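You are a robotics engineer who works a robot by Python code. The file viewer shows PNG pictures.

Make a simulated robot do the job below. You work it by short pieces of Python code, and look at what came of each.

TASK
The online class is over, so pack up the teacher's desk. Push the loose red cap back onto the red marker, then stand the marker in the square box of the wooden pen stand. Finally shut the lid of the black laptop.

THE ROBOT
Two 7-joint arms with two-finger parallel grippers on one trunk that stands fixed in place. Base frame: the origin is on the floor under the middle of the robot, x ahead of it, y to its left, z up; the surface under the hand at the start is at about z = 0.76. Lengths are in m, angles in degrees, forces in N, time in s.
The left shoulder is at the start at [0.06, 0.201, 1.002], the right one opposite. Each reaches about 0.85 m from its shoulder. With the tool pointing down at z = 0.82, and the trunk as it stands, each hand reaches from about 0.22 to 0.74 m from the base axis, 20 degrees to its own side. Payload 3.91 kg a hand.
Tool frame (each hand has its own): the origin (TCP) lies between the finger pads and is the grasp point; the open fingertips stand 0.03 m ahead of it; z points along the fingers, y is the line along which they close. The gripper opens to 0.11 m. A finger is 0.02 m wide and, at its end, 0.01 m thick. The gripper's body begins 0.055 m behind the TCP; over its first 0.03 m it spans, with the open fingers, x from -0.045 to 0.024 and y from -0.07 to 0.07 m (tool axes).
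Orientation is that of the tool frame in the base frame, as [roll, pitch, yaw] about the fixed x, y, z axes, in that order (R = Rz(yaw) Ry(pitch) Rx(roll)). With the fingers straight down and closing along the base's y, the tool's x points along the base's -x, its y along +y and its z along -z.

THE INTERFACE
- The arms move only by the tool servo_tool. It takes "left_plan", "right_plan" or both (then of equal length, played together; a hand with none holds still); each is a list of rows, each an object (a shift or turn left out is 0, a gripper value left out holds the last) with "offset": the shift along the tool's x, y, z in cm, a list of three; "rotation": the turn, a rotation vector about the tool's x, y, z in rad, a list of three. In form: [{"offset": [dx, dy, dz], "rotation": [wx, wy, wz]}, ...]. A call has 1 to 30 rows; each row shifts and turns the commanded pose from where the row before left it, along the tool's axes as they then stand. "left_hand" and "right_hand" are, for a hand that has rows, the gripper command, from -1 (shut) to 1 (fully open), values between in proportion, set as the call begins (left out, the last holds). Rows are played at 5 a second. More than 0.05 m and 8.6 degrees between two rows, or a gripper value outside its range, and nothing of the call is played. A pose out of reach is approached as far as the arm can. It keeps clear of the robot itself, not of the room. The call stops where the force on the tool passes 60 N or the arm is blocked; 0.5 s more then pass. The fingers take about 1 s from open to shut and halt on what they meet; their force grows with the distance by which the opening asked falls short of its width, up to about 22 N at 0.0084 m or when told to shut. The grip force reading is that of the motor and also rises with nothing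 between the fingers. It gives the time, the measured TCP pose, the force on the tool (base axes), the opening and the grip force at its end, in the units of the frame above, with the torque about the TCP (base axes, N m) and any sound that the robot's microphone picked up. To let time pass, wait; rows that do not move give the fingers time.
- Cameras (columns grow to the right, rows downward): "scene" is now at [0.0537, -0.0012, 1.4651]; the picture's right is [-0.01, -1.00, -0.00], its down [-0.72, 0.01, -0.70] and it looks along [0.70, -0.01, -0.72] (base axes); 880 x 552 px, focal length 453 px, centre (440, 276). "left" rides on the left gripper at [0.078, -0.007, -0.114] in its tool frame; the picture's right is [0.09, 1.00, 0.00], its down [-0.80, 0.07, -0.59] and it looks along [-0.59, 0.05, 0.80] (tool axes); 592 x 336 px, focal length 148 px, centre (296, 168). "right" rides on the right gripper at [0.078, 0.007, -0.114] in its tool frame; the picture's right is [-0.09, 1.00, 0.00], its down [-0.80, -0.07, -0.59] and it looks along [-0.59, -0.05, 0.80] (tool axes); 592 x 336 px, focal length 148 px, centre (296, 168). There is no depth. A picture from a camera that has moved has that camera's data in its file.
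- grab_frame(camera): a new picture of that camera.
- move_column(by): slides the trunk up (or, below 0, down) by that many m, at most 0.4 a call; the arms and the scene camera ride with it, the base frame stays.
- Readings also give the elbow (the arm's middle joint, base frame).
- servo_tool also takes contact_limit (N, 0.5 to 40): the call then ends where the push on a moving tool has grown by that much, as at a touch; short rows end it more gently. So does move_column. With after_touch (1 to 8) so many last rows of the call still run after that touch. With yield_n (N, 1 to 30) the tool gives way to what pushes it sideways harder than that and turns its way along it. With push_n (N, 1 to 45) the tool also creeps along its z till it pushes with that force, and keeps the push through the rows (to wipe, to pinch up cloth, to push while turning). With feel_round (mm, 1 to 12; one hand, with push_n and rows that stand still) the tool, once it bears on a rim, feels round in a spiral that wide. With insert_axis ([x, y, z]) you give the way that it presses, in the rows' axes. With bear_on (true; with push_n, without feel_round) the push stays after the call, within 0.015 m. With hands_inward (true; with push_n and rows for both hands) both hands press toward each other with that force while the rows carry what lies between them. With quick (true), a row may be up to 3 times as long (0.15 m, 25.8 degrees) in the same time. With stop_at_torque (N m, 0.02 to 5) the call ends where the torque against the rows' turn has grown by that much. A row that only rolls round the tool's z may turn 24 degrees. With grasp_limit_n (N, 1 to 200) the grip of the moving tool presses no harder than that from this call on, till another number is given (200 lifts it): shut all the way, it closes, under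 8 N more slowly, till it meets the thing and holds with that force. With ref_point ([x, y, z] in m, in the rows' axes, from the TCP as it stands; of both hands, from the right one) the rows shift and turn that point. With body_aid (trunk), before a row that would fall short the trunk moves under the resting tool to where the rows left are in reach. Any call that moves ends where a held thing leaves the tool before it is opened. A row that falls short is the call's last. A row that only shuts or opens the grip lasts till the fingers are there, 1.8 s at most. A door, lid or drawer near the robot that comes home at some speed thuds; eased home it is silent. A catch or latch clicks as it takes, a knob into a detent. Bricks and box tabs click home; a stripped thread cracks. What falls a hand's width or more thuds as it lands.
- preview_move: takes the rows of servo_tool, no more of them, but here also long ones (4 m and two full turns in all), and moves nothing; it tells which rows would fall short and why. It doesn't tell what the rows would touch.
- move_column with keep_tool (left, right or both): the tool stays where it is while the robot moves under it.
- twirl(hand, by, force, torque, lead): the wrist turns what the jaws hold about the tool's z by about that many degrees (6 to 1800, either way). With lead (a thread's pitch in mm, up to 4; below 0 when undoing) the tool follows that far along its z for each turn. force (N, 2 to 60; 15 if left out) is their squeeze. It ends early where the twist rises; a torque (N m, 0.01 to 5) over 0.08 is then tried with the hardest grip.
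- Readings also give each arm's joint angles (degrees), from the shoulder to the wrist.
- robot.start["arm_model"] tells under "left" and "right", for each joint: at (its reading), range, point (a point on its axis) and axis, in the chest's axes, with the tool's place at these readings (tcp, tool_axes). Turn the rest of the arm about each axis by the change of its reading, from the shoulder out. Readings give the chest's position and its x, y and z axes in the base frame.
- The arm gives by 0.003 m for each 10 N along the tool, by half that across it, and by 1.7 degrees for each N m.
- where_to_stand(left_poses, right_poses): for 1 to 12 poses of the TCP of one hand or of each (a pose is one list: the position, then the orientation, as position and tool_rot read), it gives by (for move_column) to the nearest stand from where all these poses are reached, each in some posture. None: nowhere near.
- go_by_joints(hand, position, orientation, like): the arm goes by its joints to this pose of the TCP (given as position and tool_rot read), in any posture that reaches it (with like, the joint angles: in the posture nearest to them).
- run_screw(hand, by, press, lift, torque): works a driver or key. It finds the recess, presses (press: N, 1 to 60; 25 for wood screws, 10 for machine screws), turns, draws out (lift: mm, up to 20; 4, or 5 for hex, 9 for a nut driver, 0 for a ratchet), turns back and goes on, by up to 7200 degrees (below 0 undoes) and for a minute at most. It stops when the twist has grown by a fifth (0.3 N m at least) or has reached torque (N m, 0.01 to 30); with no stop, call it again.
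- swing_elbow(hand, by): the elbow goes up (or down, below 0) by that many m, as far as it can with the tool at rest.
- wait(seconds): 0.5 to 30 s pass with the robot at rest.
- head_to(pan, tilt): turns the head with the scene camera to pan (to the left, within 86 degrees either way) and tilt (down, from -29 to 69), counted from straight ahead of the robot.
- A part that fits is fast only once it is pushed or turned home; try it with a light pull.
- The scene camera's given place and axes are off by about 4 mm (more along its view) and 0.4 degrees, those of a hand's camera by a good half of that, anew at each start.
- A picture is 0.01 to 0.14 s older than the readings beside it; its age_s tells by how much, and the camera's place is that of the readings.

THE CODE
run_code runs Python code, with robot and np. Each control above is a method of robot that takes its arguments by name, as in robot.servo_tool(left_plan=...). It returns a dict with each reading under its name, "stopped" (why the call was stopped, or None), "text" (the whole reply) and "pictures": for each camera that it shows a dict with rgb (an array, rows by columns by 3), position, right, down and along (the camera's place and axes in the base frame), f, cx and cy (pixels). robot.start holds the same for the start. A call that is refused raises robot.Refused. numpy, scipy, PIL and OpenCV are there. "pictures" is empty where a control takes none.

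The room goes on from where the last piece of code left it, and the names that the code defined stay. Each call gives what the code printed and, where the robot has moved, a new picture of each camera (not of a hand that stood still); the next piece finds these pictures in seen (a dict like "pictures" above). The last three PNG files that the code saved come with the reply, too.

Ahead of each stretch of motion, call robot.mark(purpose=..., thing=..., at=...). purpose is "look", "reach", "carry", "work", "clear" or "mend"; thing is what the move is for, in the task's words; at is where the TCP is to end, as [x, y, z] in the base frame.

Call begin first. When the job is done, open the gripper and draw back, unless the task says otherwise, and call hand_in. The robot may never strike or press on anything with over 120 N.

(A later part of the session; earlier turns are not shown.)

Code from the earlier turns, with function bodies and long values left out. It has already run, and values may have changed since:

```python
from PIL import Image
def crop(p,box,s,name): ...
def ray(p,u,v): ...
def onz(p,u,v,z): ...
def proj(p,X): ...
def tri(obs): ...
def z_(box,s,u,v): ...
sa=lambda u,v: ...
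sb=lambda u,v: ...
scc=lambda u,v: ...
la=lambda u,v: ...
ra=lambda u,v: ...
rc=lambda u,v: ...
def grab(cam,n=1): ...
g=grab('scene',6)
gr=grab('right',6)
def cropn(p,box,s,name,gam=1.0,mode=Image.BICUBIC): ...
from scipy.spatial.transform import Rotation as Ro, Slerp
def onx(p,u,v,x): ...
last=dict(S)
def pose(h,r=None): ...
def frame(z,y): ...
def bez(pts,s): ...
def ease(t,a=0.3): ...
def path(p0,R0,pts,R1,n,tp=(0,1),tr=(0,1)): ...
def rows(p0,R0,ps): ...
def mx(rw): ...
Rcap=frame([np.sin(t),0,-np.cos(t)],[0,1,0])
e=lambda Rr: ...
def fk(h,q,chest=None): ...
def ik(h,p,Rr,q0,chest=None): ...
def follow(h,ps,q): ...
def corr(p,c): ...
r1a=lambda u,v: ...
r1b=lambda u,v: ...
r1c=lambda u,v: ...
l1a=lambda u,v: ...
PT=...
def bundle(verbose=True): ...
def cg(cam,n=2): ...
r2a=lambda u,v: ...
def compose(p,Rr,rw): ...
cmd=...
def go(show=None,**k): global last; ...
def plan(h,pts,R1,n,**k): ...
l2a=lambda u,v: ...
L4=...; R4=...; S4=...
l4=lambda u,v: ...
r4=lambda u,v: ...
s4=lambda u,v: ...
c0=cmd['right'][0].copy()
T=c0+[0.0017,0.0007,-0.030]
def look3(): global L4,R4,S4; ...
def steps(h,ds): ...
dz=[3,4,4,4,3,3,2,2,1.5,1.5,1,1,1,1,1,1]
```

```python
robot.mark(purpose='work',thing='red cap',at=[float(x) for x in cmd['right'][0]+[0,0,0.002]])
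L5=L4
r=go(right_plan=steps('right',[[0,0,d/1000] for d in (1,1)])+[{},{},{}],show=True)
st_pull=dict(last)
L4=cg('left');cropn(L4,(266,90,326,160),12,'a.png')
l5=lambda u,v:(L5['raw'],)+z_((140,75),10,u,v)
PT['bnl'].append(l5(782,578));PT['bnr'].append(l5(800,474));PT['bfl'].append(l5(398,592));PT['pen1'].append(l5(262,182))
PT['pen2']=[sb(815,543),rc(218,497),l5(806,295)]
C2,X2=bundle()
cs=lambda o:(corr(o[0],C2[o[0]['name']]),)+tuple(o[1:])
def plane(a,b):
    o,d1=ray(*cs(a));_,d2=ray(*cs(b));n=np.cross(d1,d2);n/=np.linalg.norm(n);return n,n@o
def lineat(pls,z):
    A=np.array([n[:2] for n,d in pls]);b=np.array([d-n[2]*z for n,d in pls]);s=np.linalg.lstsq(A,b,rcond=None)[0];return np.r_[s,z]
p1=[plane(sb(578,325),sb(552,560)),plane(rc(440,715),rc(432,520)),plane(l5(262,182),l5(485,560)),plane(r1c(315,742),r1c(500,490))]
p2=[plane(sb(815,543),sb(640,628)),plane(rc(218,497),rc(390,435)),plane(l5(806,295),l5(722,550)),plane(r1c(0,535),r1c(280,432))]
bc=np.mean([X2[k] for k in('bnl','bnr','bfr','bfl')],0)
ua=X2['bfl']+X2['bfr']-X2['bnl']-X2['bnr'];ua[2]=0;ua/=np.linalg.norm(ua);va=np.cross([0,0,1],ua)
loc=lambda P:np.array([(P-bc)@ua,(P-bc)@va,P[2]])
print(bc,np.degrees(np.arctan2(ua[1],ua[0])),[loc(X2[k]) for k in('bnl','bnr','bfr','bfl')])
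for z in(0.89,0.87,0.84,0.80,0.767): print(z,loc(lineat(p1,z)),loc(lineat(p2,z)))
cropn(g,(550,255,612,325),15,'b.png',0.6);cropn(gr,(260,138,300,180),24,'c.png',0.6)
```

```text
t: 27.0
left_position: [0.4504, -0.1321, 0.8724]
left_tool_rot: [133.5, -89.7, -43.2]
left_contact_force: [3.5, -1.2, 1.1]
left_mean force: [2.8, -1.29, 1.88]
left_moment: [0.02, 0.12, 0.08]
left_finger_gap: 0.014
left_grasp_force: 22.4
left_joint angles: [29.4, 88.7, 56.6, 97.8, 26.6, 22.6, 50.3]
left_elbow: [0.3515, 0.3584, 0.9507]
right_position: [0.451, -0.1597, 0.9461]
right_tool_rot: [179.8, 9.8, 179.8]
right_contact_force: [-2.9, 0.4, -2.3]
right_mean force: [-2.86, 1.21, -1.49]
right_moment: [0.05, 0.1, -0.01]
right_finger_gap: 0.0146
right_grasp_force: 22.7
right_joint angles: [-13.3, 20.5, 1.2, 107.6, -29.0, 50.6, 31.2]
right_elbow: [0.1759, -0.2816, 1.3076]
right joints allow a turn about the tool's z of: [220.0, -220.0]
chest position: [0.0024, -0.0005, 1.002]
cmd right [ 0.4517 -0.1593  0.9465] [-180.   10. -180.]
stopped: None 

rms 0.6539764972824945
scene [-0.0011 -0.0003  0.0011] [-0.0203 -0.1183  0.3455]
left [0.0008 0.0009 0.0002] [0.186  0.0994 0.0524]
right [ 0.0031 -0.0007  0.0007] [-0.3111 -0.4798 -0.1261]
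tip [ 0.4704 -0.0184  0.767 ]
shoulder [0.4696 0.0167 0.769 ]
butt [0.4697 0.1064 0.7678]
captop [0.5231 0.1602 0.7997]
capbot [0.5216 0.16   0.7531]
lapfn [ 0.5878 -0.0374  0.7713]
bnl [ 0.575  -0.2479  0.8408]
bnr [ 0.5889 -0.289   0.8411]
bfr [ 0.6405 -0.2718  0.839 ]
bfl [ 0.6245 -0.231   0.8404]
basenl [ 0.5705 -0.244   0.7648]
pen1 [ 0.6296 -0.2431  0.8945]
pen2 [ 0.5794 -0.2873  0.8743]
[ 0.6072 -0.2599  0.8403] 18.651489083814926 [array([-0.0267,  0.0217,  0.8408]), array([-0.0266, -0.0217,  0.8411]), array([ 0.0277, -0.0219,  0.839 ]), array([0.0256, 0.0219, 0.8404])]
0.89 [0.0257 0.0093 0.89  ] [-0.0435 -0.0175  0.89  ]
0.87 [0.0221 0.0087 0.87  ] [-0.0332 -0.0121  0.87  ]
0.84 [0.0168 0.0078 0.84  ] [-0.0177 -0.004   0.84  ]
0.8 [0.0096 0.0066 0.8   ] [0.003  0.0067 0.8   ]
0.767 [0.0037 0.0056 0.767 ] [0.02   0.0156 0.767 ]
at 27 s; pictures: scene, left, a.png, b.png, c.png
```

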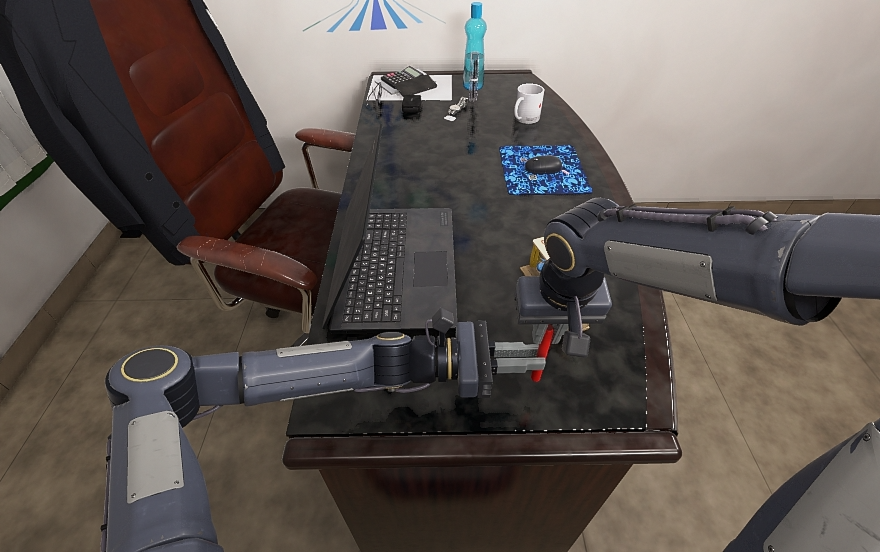

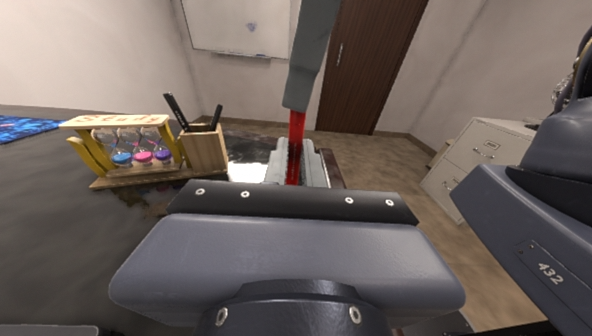

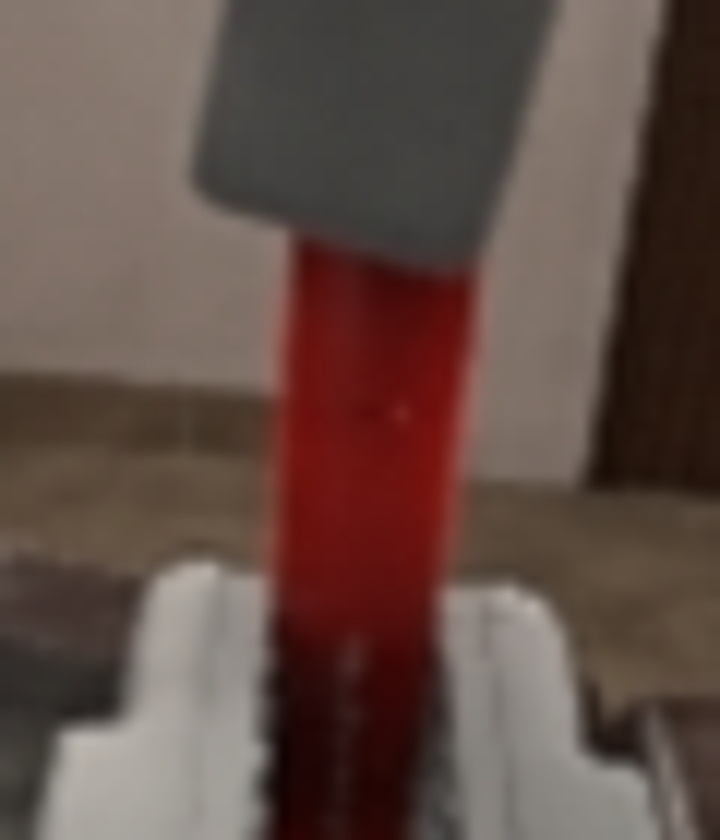

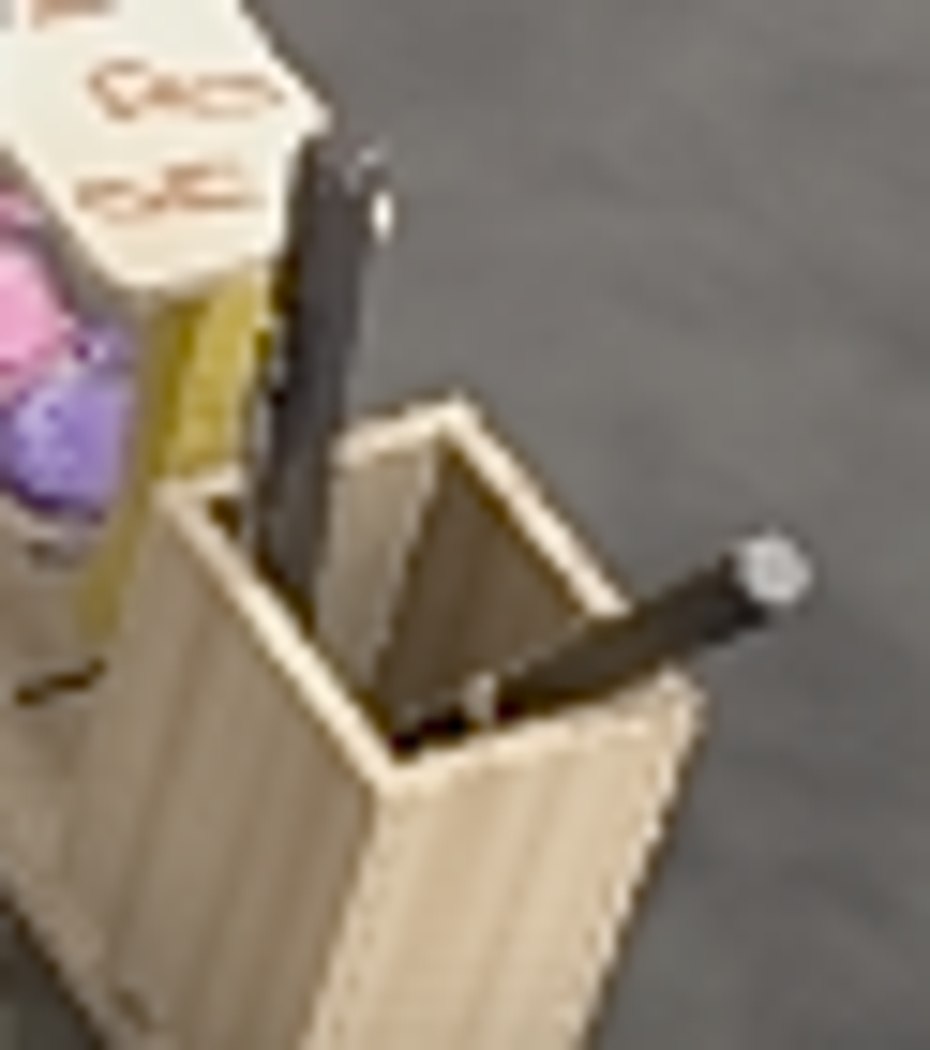

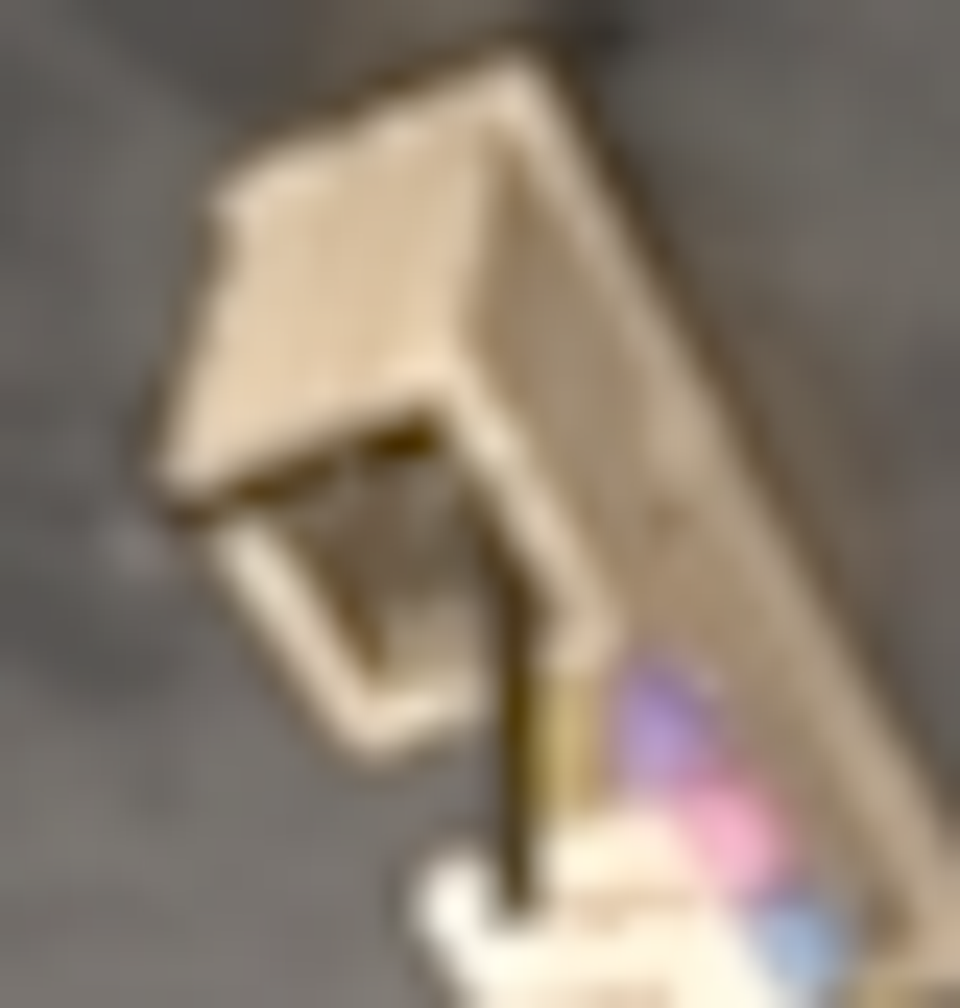

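```python
C=C2;X=X2
spot=bc+0.008*ua-0.008*va;print(spot)
Rbox=Ro.from_euler('z',55,degrees=True)*Rcap
TH=np.array([spot[0]+0.0005,spot[1],1.0])
ps=path(*cmd['right'],[[0.452,-0.215,0.97],[0.55,-0.26,1.08],[TH[0],TH[1],1.08],TH],Rbox,15,tr=(0.05,0.85))
for p,_ in ps:
    b=p-[0,0,0.14];print(b,[round(float(np.linalg.norm((b-X[k])[:2])),3) for k in('pen1','pen2')])
rr=rows(*cmd['right'],ps);print(mx(rr))
pv=robot.preview_move(right_plan=rr)['text'];print(pv)
if pv.startswith('every'):
    robot.mark(purpose='clear',thing='red marker',at=[float(x) for x in cmd['left'][0]])
    r=go(left_plan=[{}],left_hand=-0.25,show=True)
    if r['left_finger_gap']>0.03:
        robot.mark(purpose='carry',thing='red marker',at=[float(TH[0]),float(TH[1]),0.905])
        r=go(right_plan=rr)
        L6=cg('left');R6=cg('right');S6=cg('scene')
        cropn(L6,(140,60,240,185),8,'a.png');cropn(R6,(256,70,346,160),11,'b.png');cropn(S6,(540,230,640,340),10,'c.png')
```

```text
[ 0.6174 -0.265   0.8403]
[ 0.4518 -0.1617  0.8076] [0.196, 0.179]
[ 0.4528 -0.1686  0.8113] [0.192, 0.174]
[ 0.4567 -0.1798  0.8195] [0.184, 0.163]
[ 0.4663 -0.1947  0.8337] [0.17, 0.146]
[ 0.4835 -0.2114  0.8537] [0.15, 0.122]
[ 0.5051 -0.2264  0.8742] [0.126, 0.096]
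[ 0.5286 -0.2388  0.892 ] [0.101, 0.07]
[ 0.5523 -0.2486  0.9049] [0.078, 0.047]
[ 0.5743 -0.2558  0.9113] [0.057, 0.032]
[ 0.5931 -0.2607  0.9098] [0.041, 0.03]
[ 0.607  -0.2635  0.9   ] [0.03, 0.036]
[ 0.6143 -0.2646  0.886 ] [0.026, 0.042]
[ 0.6171 -0.2649  0.8727] [0.025, 0.044]
[ 0.6178 -0.2649  0.8633] [0.025, 0.044]
[ 0.6179 -0.265   0.86  ] [0.025, 0.044]
(np.float64(3.33), np.float64(6.55))
every row is in reach
t: 27.8
left_position: [0.4495, -0.1335, 0.8727]
left_tool_rot: [119.9, -89.6, -30.3]
left_contact_force: [0.4, -0.9, -0.2]
left_mean force: [1.4, -0.42, 0.78]
left_moment: [0.0, 0.01, 0.01]
left_finger_gap: 0.0418
left_grasp_force: 0.0
left_joint angles: [29.1, 88.5, 56.2, 97.3, 26.5, 23.4, 50.7]
left_elbow: [0.3545, 0.3578, 0.9528]
right_position: [0.4515, -0.1597, 0.9477]
right_tool_rot: [179.8, 10.2, 179.9]
right_contact_force: [-0.2, 0.4, -0.8]
right_mean force: [-1.46, 0.27, -1.19]
right_moment: [-0.02, -0.01, -0.04]
right_finger_gap: 0.0146
right_grasp_force: 21.8
right_joint angles: [-13.3, 20.4, 1.2, 107.5, -29.2, 50.5, 31.2]
right_elbow: [0.1751, -0.2839, 1.3064]
left joints allow a turn about the tool's z of: [290.0, -150.0]
chest position: [0.0024, -0.0005, 1.002]
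cmd left [ 0.452 -0.134  0.872] [ 90. -90.   0.]
stopped: None 

t: 31.3
right_position: [0.6152, -0.2654, 1.0003]
right_tool_rot: [-179.8, 10.1, -125.0]
right_contact_force: [-0.2, 0.2, -1.3]
right_moment: [-0.01, -0.01, -0.02]
right_finger_gap: 0.0146
right_grasp_force: 21.9
right_joint angles: [8.1, 41.6, 13.0, 54.9, -20.9, 79.0, -51.7]
right_elbow: [0.282, -0.3186, 1.2262]
right joints allow a turn about the tool's z of: [240.0, -130.0]
chest position: [0.0022, -0.0002, 1.0]
cmd right [ 0.6179 -0.265   1.    ] [-180.   10. -125.]
stopped: None
at 31 s; pictures: scene, right, left, a.png, b.png, c.png
```

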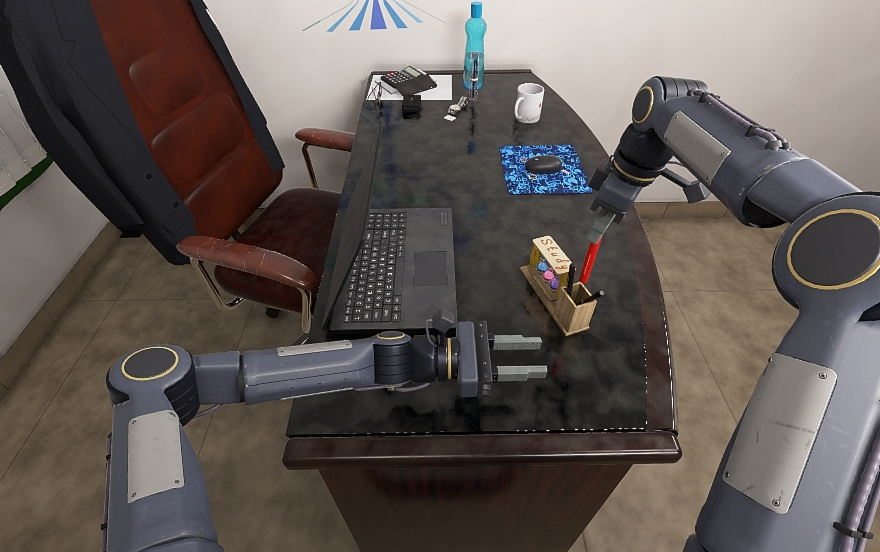

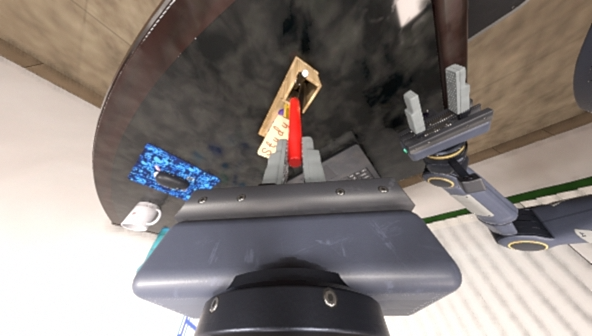

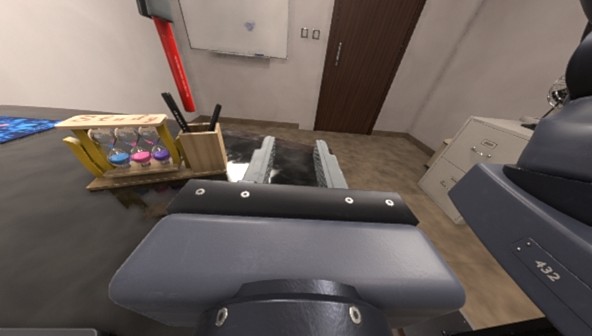

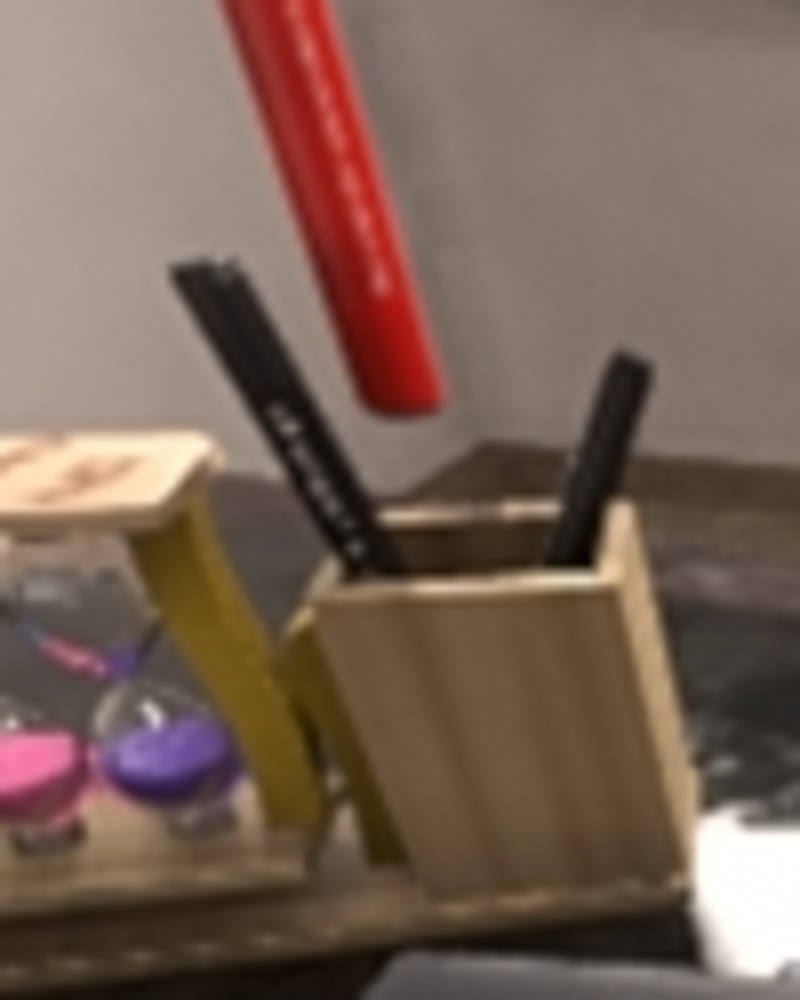

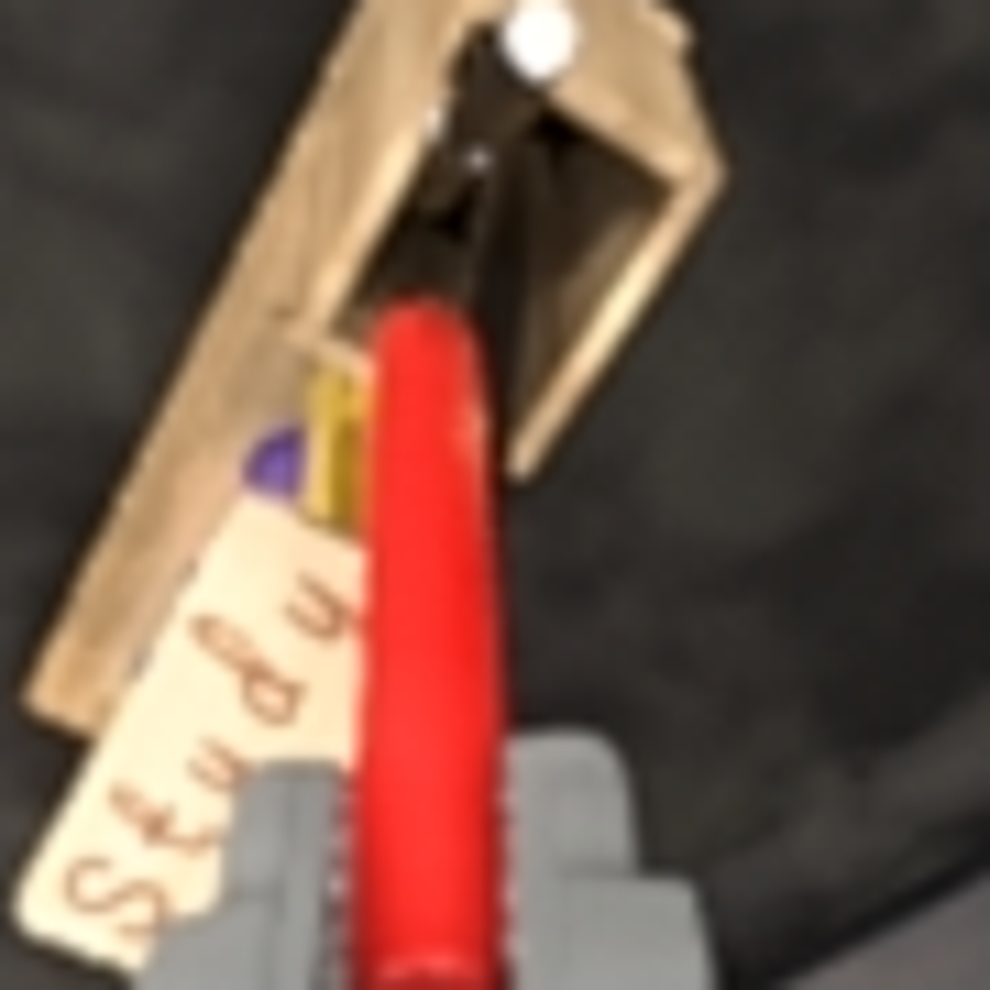

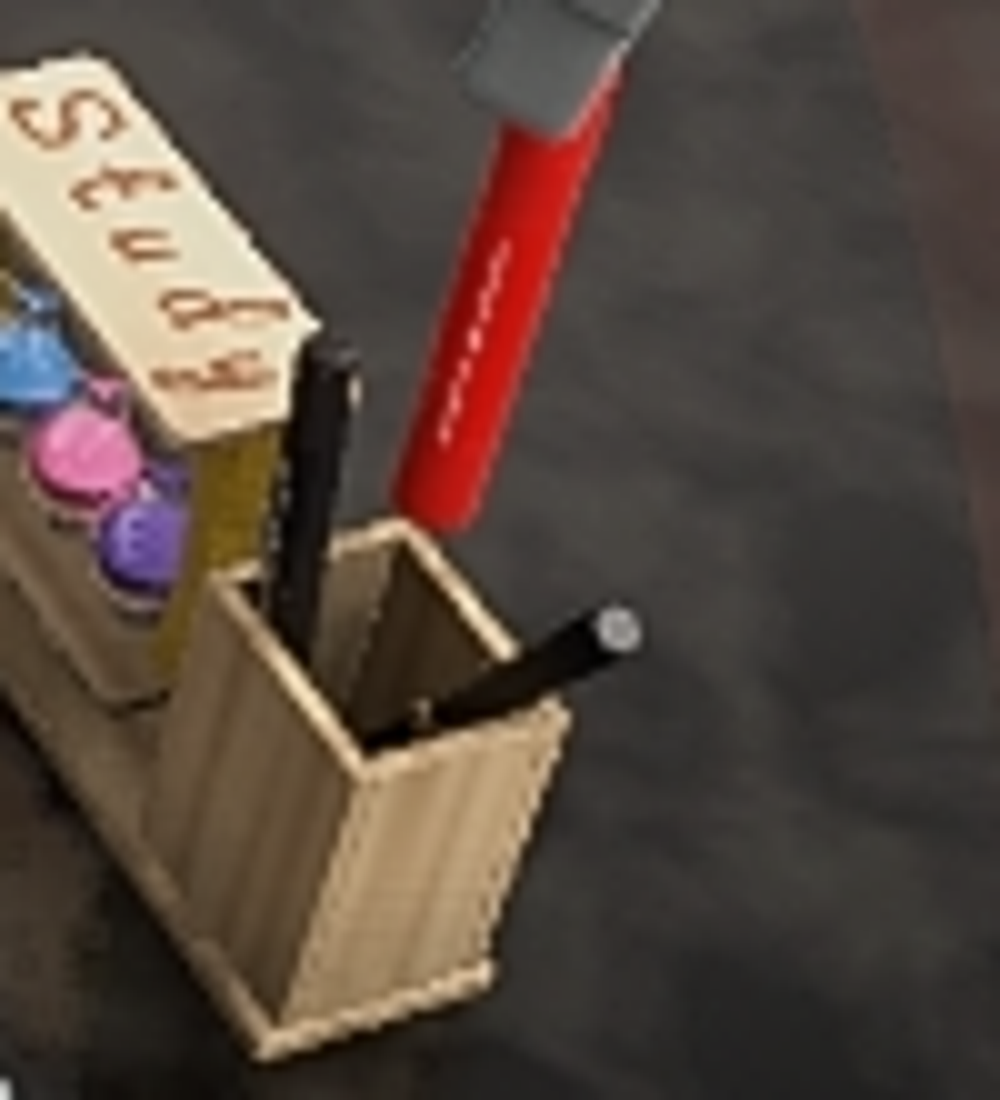

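```python
l6=lambda u,v:(L6,)+z_((140,60),8,u,v)
r6=lambda u,v:(R6,)+z_((256,70),11,u,v)
s6=lambda u,v:(S6,)+z_((540,230),10,u,v)
O={'butt':[l6(403,405),r6(422,345),s6(435,507)],'bnl':[l6(615,588),r6(725,172),s6(357,778)],'bfr':[r6(285,335),s6(402,518)],'bfl':[l6(312,597),r6(520,482),s6(207,577)],'bnr':[l6(630,502),s6(570,705)],'pen2':[l6(635,360),r6(540,40),s6(620,628)]}
for k,o in O.items(): P,er=tri(o);print(k,P,loc(P),er)
def plane2(a,b):
    o,d1=ray(*a);_,d2=ray(*b);n=np.cross(d1,d2);n/=np.linalg.norm(n);return n,n@o
q2=p2+[plane2(r6(540,40),r6(470,120))]*3
for z in(0.87,0.84,0.80,0.767): print(z,loc(lineat(q2,z)))
cropn(cg('right',6),(276,62,330,120),18,'a.png',0.45)
```

```text
butt [ 0.6172 -0.2648  0.8658] [ 0.0079 -0.0078  0.8658] [0.0017, 0.0014, 0.001]
bnl [ 0.5748 -0.2467  0.8391] [-0.0265  0.0229  0.8391] [0.0016, 0.0017, 0.0015]
bfr [ 0.6388 -0.271   0.8393] [ 0.0264 -0.0206  0.8393] [0.0007, 0.0007]
bfl [ 0.625  -0.2297  0.8397] [0.0265 0.0229 0.8397] [0.0006, 0.0007, 0.001]
bnr [ 0.5913 -0.2903  0.8394] [-0.0248 -0.0237  0.8394] [0.0008, 0.0008]
pen2 [ 0.58   -0.2863  0.8733] [-0.0342 -0.0162  0.8733] [0.0012, 0.0011, 0.0015]
0.87 [-0.0331 -0.0148  0.87  ]
0.84 [-0.0176 -0.0115  0.84  ]
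0.8 [ 0.0032 -0.0071  0.8   ]
0.767 [ 0.0203 -0.0035  0.767 ]
at 31 s; pictures: a.png
```

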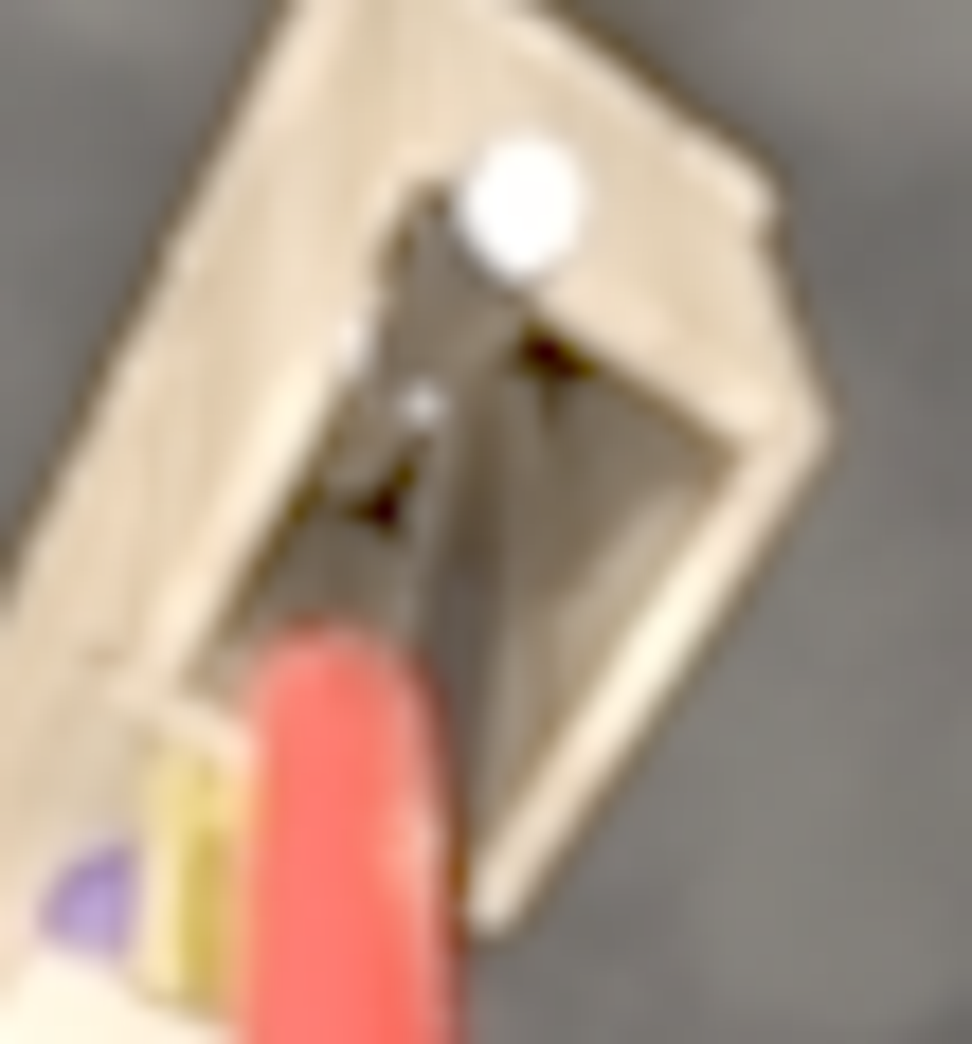

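```python
r7=lambda u,v:(R6,)+z_((276,62),18,u,v)
for z in (0.766,0.775,0.785): print(z,'p2 end',loc(onz(*r7(340,470),z)),'p1 end',loc(onz(*r7(495,350),z)))
s7=lambda u,v:(S6,)+z_((540,230),10,u,v)
q1=[plane2(s7(325,350),s7(285,630)),plane2(l6(195,272),l6(378,570)),plane2(r7(455,680),r7(478,430)),p1[1],p1[3]]
q2=[plane2(s7(620,628),s7(400,738)),plane2(l6(635,360),l6(570,560)),plane2(r7(522,207),r7(350,450)),p2[1],p2[3]]
for z in(0.89,0.87,0.84,0.82,0.80,0.78,0.767): print(z,loc(lineat(q1,z)),loc(lineat(q2,z)))
from PIL import ImageDraw
a=Image.open('a.png').convert('RGB');d=ImageDraw.Draw(a)
W=lambda u,v,z:np.r_[(bc+u*ua+v*va)[:2],z]
pp=lambda P:tuple((proj(R6,P)-[276,62])*18)
for z,c in((0.84,'lime'),(0.766,'cyan')):
    d.line([pp(W(u,v,z)) for u,v in((-.0235,-.019),(.0235,-.019),(.0235,.019),(-.0235,.019),(-.0235,-.019))],fill=c,width=2)
d.line([pp(lineat(q1,0.894)),pp(lineat(q1,0.767))],fill='yellow',width=2);d.line([pp(lineat(q2,0.873)),pp(lineat(q2,0.767))],fill='magenta',width=2)
a.save('b.png')
zs=np.linspace(0.767,0.894,40)
A=np.array([loc(lineat(q1,z))[:2] for z in zs]+[loc(lineat(q2,z))[:2] for z in zs if z<0.875])
us=np.arange(-0.016,0.0161,0.002)
print('   ',(us*1000).round().astype(int))
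for v in np.arange(0.012,-0.0121,-0.002):
    print(int(round(v*1000)),[int(round(1000*min(np.linalg.norm(A-[u,v],axis=1).min()-0.004,0.0235-abs(u),0.019-abs(v)))) for u in us])
```

```text
0.766 p2 end [0.0184 0.0008 0.766 ] p1 end [-0.0013  0.0093  0.766 ]
0.775 p2 end [ 0.0158 -0.0008  0.775 ] p1 end [-0.0033  0.0075  0.775 ]
0.785 p2 end [ 0.0129 -0.0025  0.785 ] p1 end [-0.0056  0.0056  0.785 ]
0.89 [0.0257 0.0108 0.89  ] [-0.0432 -0.0178  0.89  ]
0.87 [0.022  0.0105 0.87  ] [-0.0329 -0.0149  0.87  ]
0.84 [0.0165 0.01   0.84  ] [-0.0175 -0.0105  0.84  ]
0.82 [0.0128 0.0097 0.82  ] [-0.0071 -0.0076  0.82  ]
0.8 [0.0091 0.0093 0.8   ] [ 0.0032 -0.0046  0.8   ]
0.78 [0.0054 0.009  0.78  ] [ 0.0135 -0.0017  0.78  ]
0.767 [0.003  0.0088 0.767 ] [0.0202 0.0002 0.767 ]
    [-16 -14 -12 -10  -8  -6  -4  -2   0   2   4   6   8  10  12  14  16]
12 [7, 7, 7, 7, 7, 6, 4, 2, 0, -1, -1, -1, -1, -1, -2, -2, -2]
10 [8, 9, 9, 9, 7, 5, 3, 1, -1, -2, -3, -3, -3, -3, -4, -4, -4]
8 [8, 10, 11, 9, 7, 5, 3, 1, -1, -3, -3, -3, -3, -3, -2, -2, -2]
6 [8, 10, 10, 9, 7, 5, 4, 2, 0, -1, -1, -1, -1, -1, 0, 0, 0]
4 [8, 9, 8, 8, 7, 6, 4, 3, 2, 1, 1, 1, 1, 1, 2, 1, 1]
2 [8, 7, 7, 6, 5, 5, 4, 4, 3, 3, 2, 2, 1, 1, 0, -1, -1]
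0 [6, 5, 5, 4, 4, 3, 2, 2, 1, 1, 0, 0, -1, -1, -2, -2, -3]
-2 [4, 3, 3, 2, 2, 1, 1, 0, -1, -1, -2, -2, -3, -3, -4, -3, -3]
-4 [2, 1, 1, 0, 0, -1, -1, -2, -2, -3, -3, -3, -3, -3, -2, -2, -1]
-6 [0, -1, -1, -2, -2, -3, -3, -4, -4, -3, -2, -2, -1, -1, 0, 0, 1]
-8 [-2, -3, -3, -4, -4, -3, -3, -2, -2, -1, -1, 0, 1, 1, 2, 2, 3]
-10 [-3, -3, -3, -2, -2, -1, -1, 0, 0, 1, 1, 2, 3, 3, 4, 4, 5]
-12 [-2, -2, -1, 0, 0, 1, 1, 2, 2, 3, 3, 4, 4, 5, 6, 6, 7]
at 31 s; pictures: b.png
```

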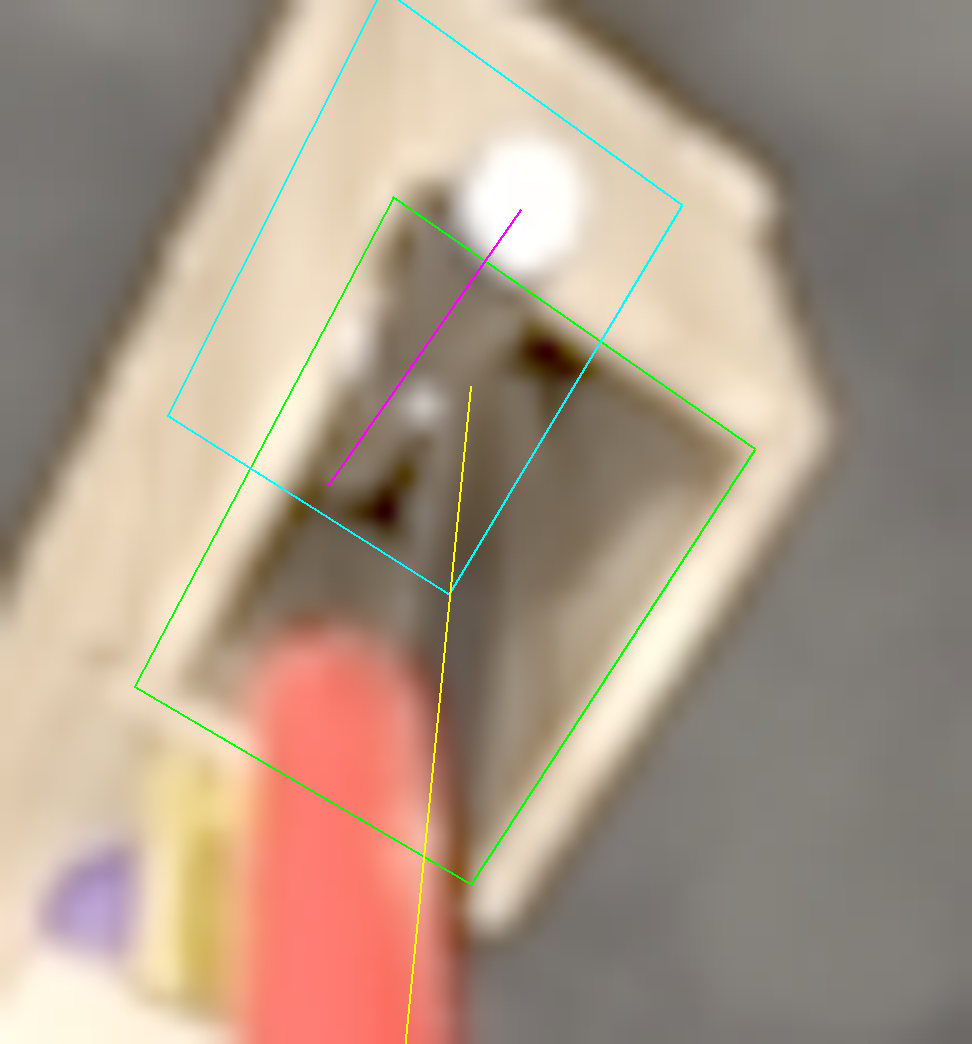

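```python
dxy=-0.0204*ua+0.0173*va
T=cmd['right'][0]+dxy+[0,0,-0.018]
robot.mark(purpose='carry',thing='red marker',at=[float(T[0]),float(T[1]),0.90])
r=go(right_plan=plan('right',[cmd['right'][0]+dxy+[0,0,-0.004],T],Rbox,5))
def look6():
    global L6,R6,S6
    L6=cg('left');R6=cg('right');S6=cg('scene')
    cropn(L6,(140,60,240,185),8,'a.png');cropn(R6,(256,70,346,160),11,'b.png',0.7);cropn(S6,(540,230,640,340),10,'c.png')
look6()
```

```text
t: 32.8
right_position: [0.5925, -0.2548, 0.9818]
right_tool_rot: [-179.9, 10.1, -125.1]
right_contact_force: [0.4, 0.8, -0.9]
right_moment: [-0.03, 0.0, 0.03]
right_finger_gap: 0.0146
right_grasp_force: 21.9
right_joint angles: [8.8, 37.7, 13.0, 65.3, -20.7, 72.9, -49.5]
right_elbow: [0.2659, -0.3214, 1.241]
right joints allow a turn about the tool's z of: [250.0, -130.0]
chest position: [0.0022, -0.0001, 1.0]
cmd right [ 0.593  -0.2551  0.982 ] [-180.   10. -125.]
stopped: None
at 33 s; pictures: scene, right, a.png, b.png, c.png
```

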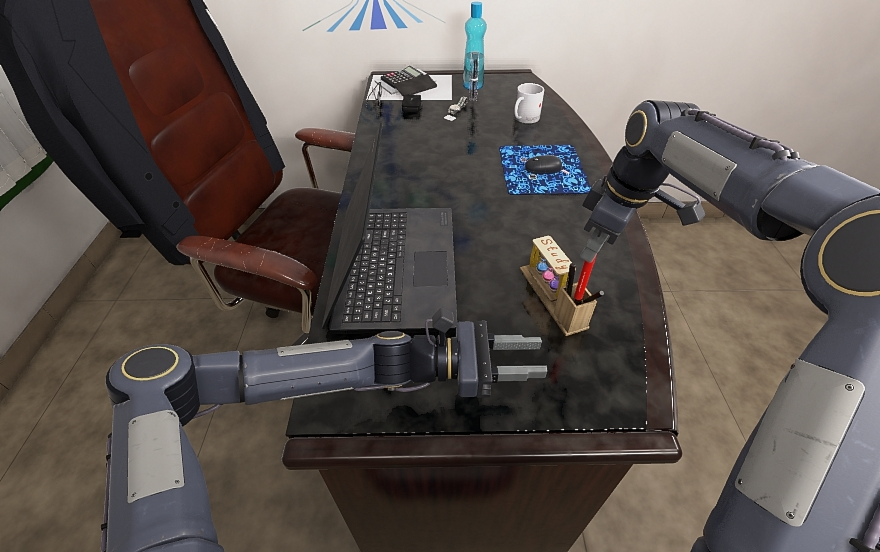

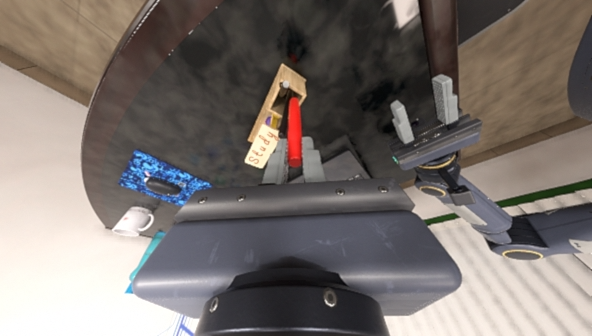

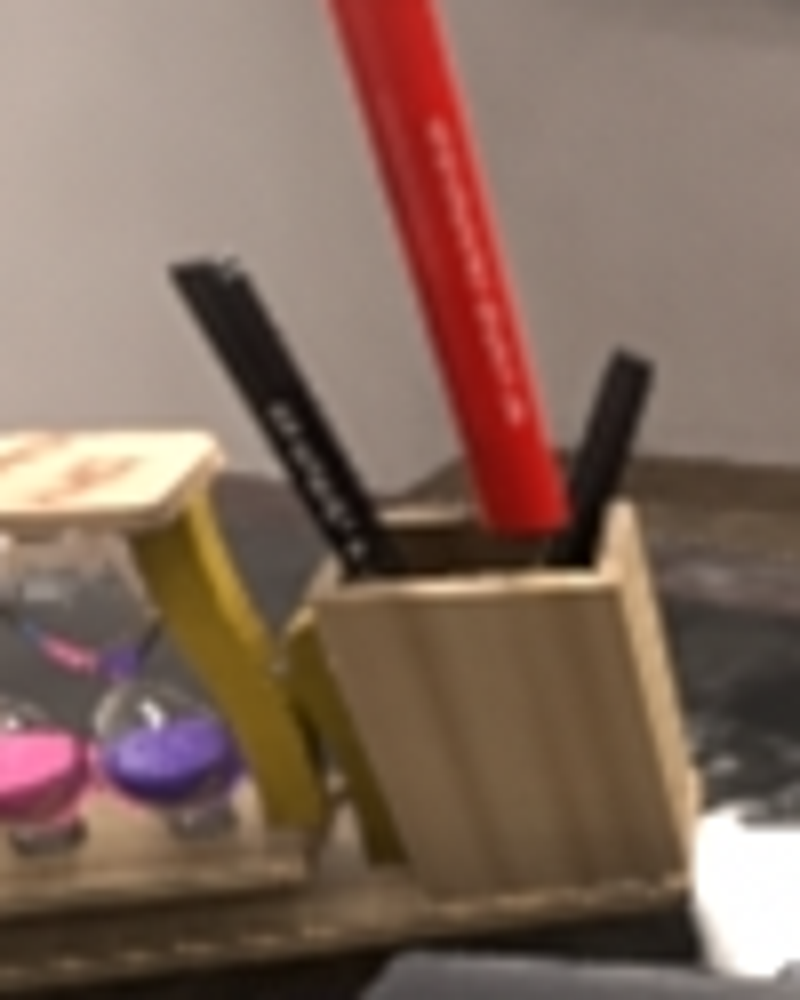

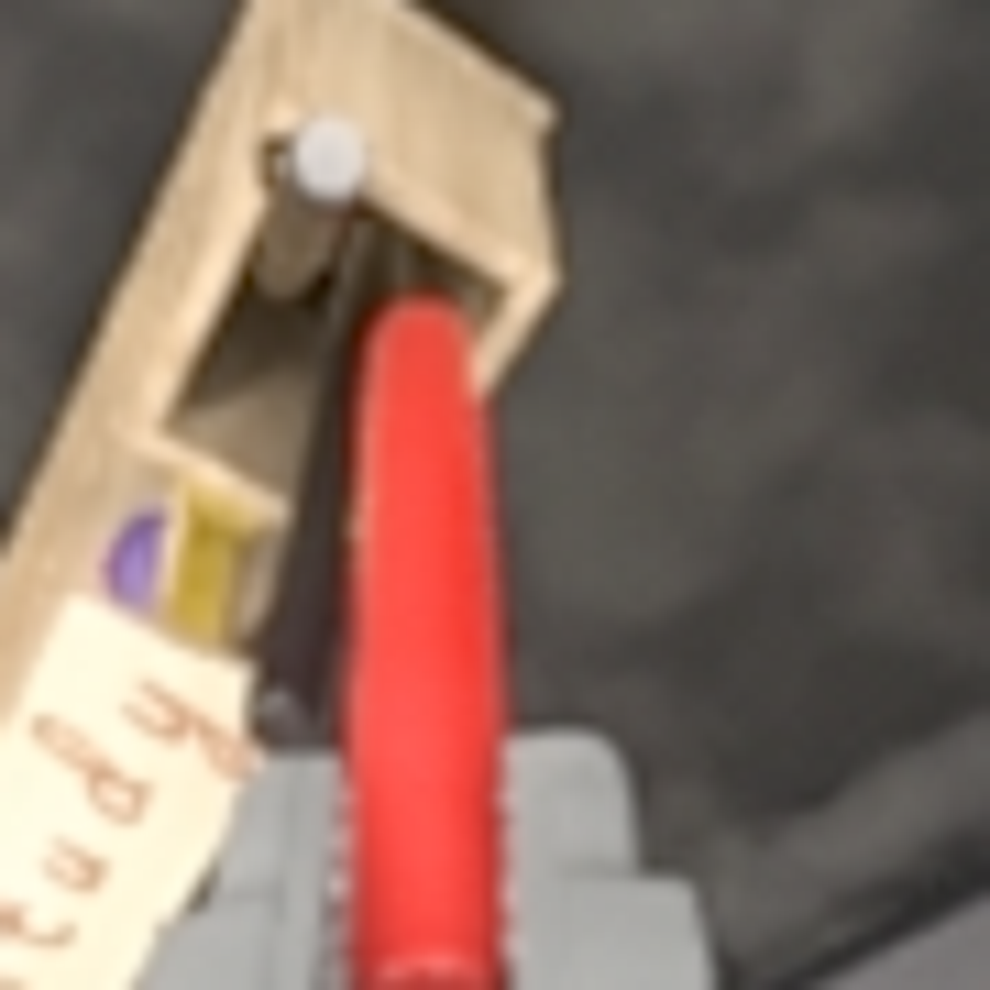

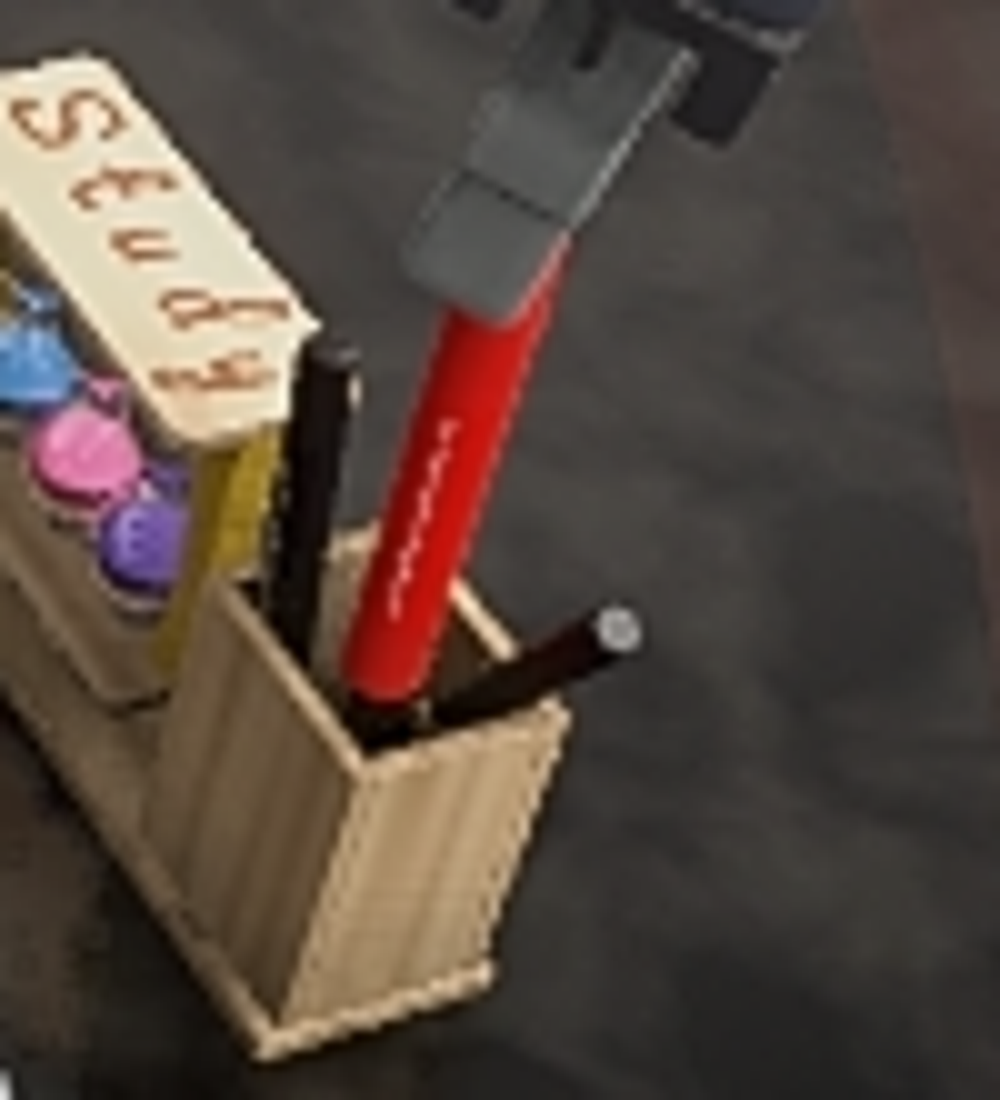

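```python
B,er=tri([l6(527,522),r6(422,345),s6(383,672)]);print('butt',loc(B),er)
K,er=tri([l6(598,575),r6(510,287),s6(368,753)]);print('inner corner',loc(K),er)
d=loc(B)-loc(K);print(d)
fix=(0.0108-d[0])*ua+(-0.0105-d[1])*va;print('fix',fix)
if np.linalg.norm(fix)<0.004:
    ds=[fix*0.7+[0,0,-0.003],fix*0.3+[0,0,-0.0045]]+[[0,0,-0.005]]*13+[[0,0,-0.003]]*2+[[0,0,-0.002]]*6
    robot.mark(purpose='carry',thing='red marker',at=[float(T[0]),float(T[1]),0.90])
    r=go(right_plan=steps('right',ds),contact_limit=3)
    look6()
```

```text
butt [-0.0111  0.0102  0.8478] [0.0012, 0.001, 0.001]
inner corner [-0.0222  0.0183  0.8398] [0.001, 0.0008, 0.0013]
[ 0.0111 -0.0081  0.0079]
fix [ 0.0005 -0.0024 -0.    ]
t: 37.5
right_position: [0.5927, -0.2584, 0.9005]
right_tool_rot: [-179.8, 10.1, -125.1]
right_contact_force: [-0.4, -0.2, -0.7]
right_moment: [0.03, 0.0, 0.0]
right_finger_gap: 0.0146
right_grasp_force: 22.3
right_joint angles: [11.8, 42.2, 11.5, 72.0, -21.8, 61.2, -49.9]
right_elbow: [0.2808, -0.3325, 1.22]
right joints allow a turn about the tool's z of: [260.0, -140.0]
chest position: [0.0022, -0.0002, 1.0]
stopped in row 21 (right hand): the force on the tool changed by as much as was asked; the commanded pose now lies on the row's line, as far along as the tool got
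cmd right [ 0.5927 -0.2584  0.9005] [-179.8   10.1 -125.1]
stopped: stopped in row 21 (right hand): the force on the tool changed by as much as was asked; the commanded pose now lies on the row's line, as far along as the tool got
at 38 s; pictures: scene, right, a.png, b.png, c.png
```

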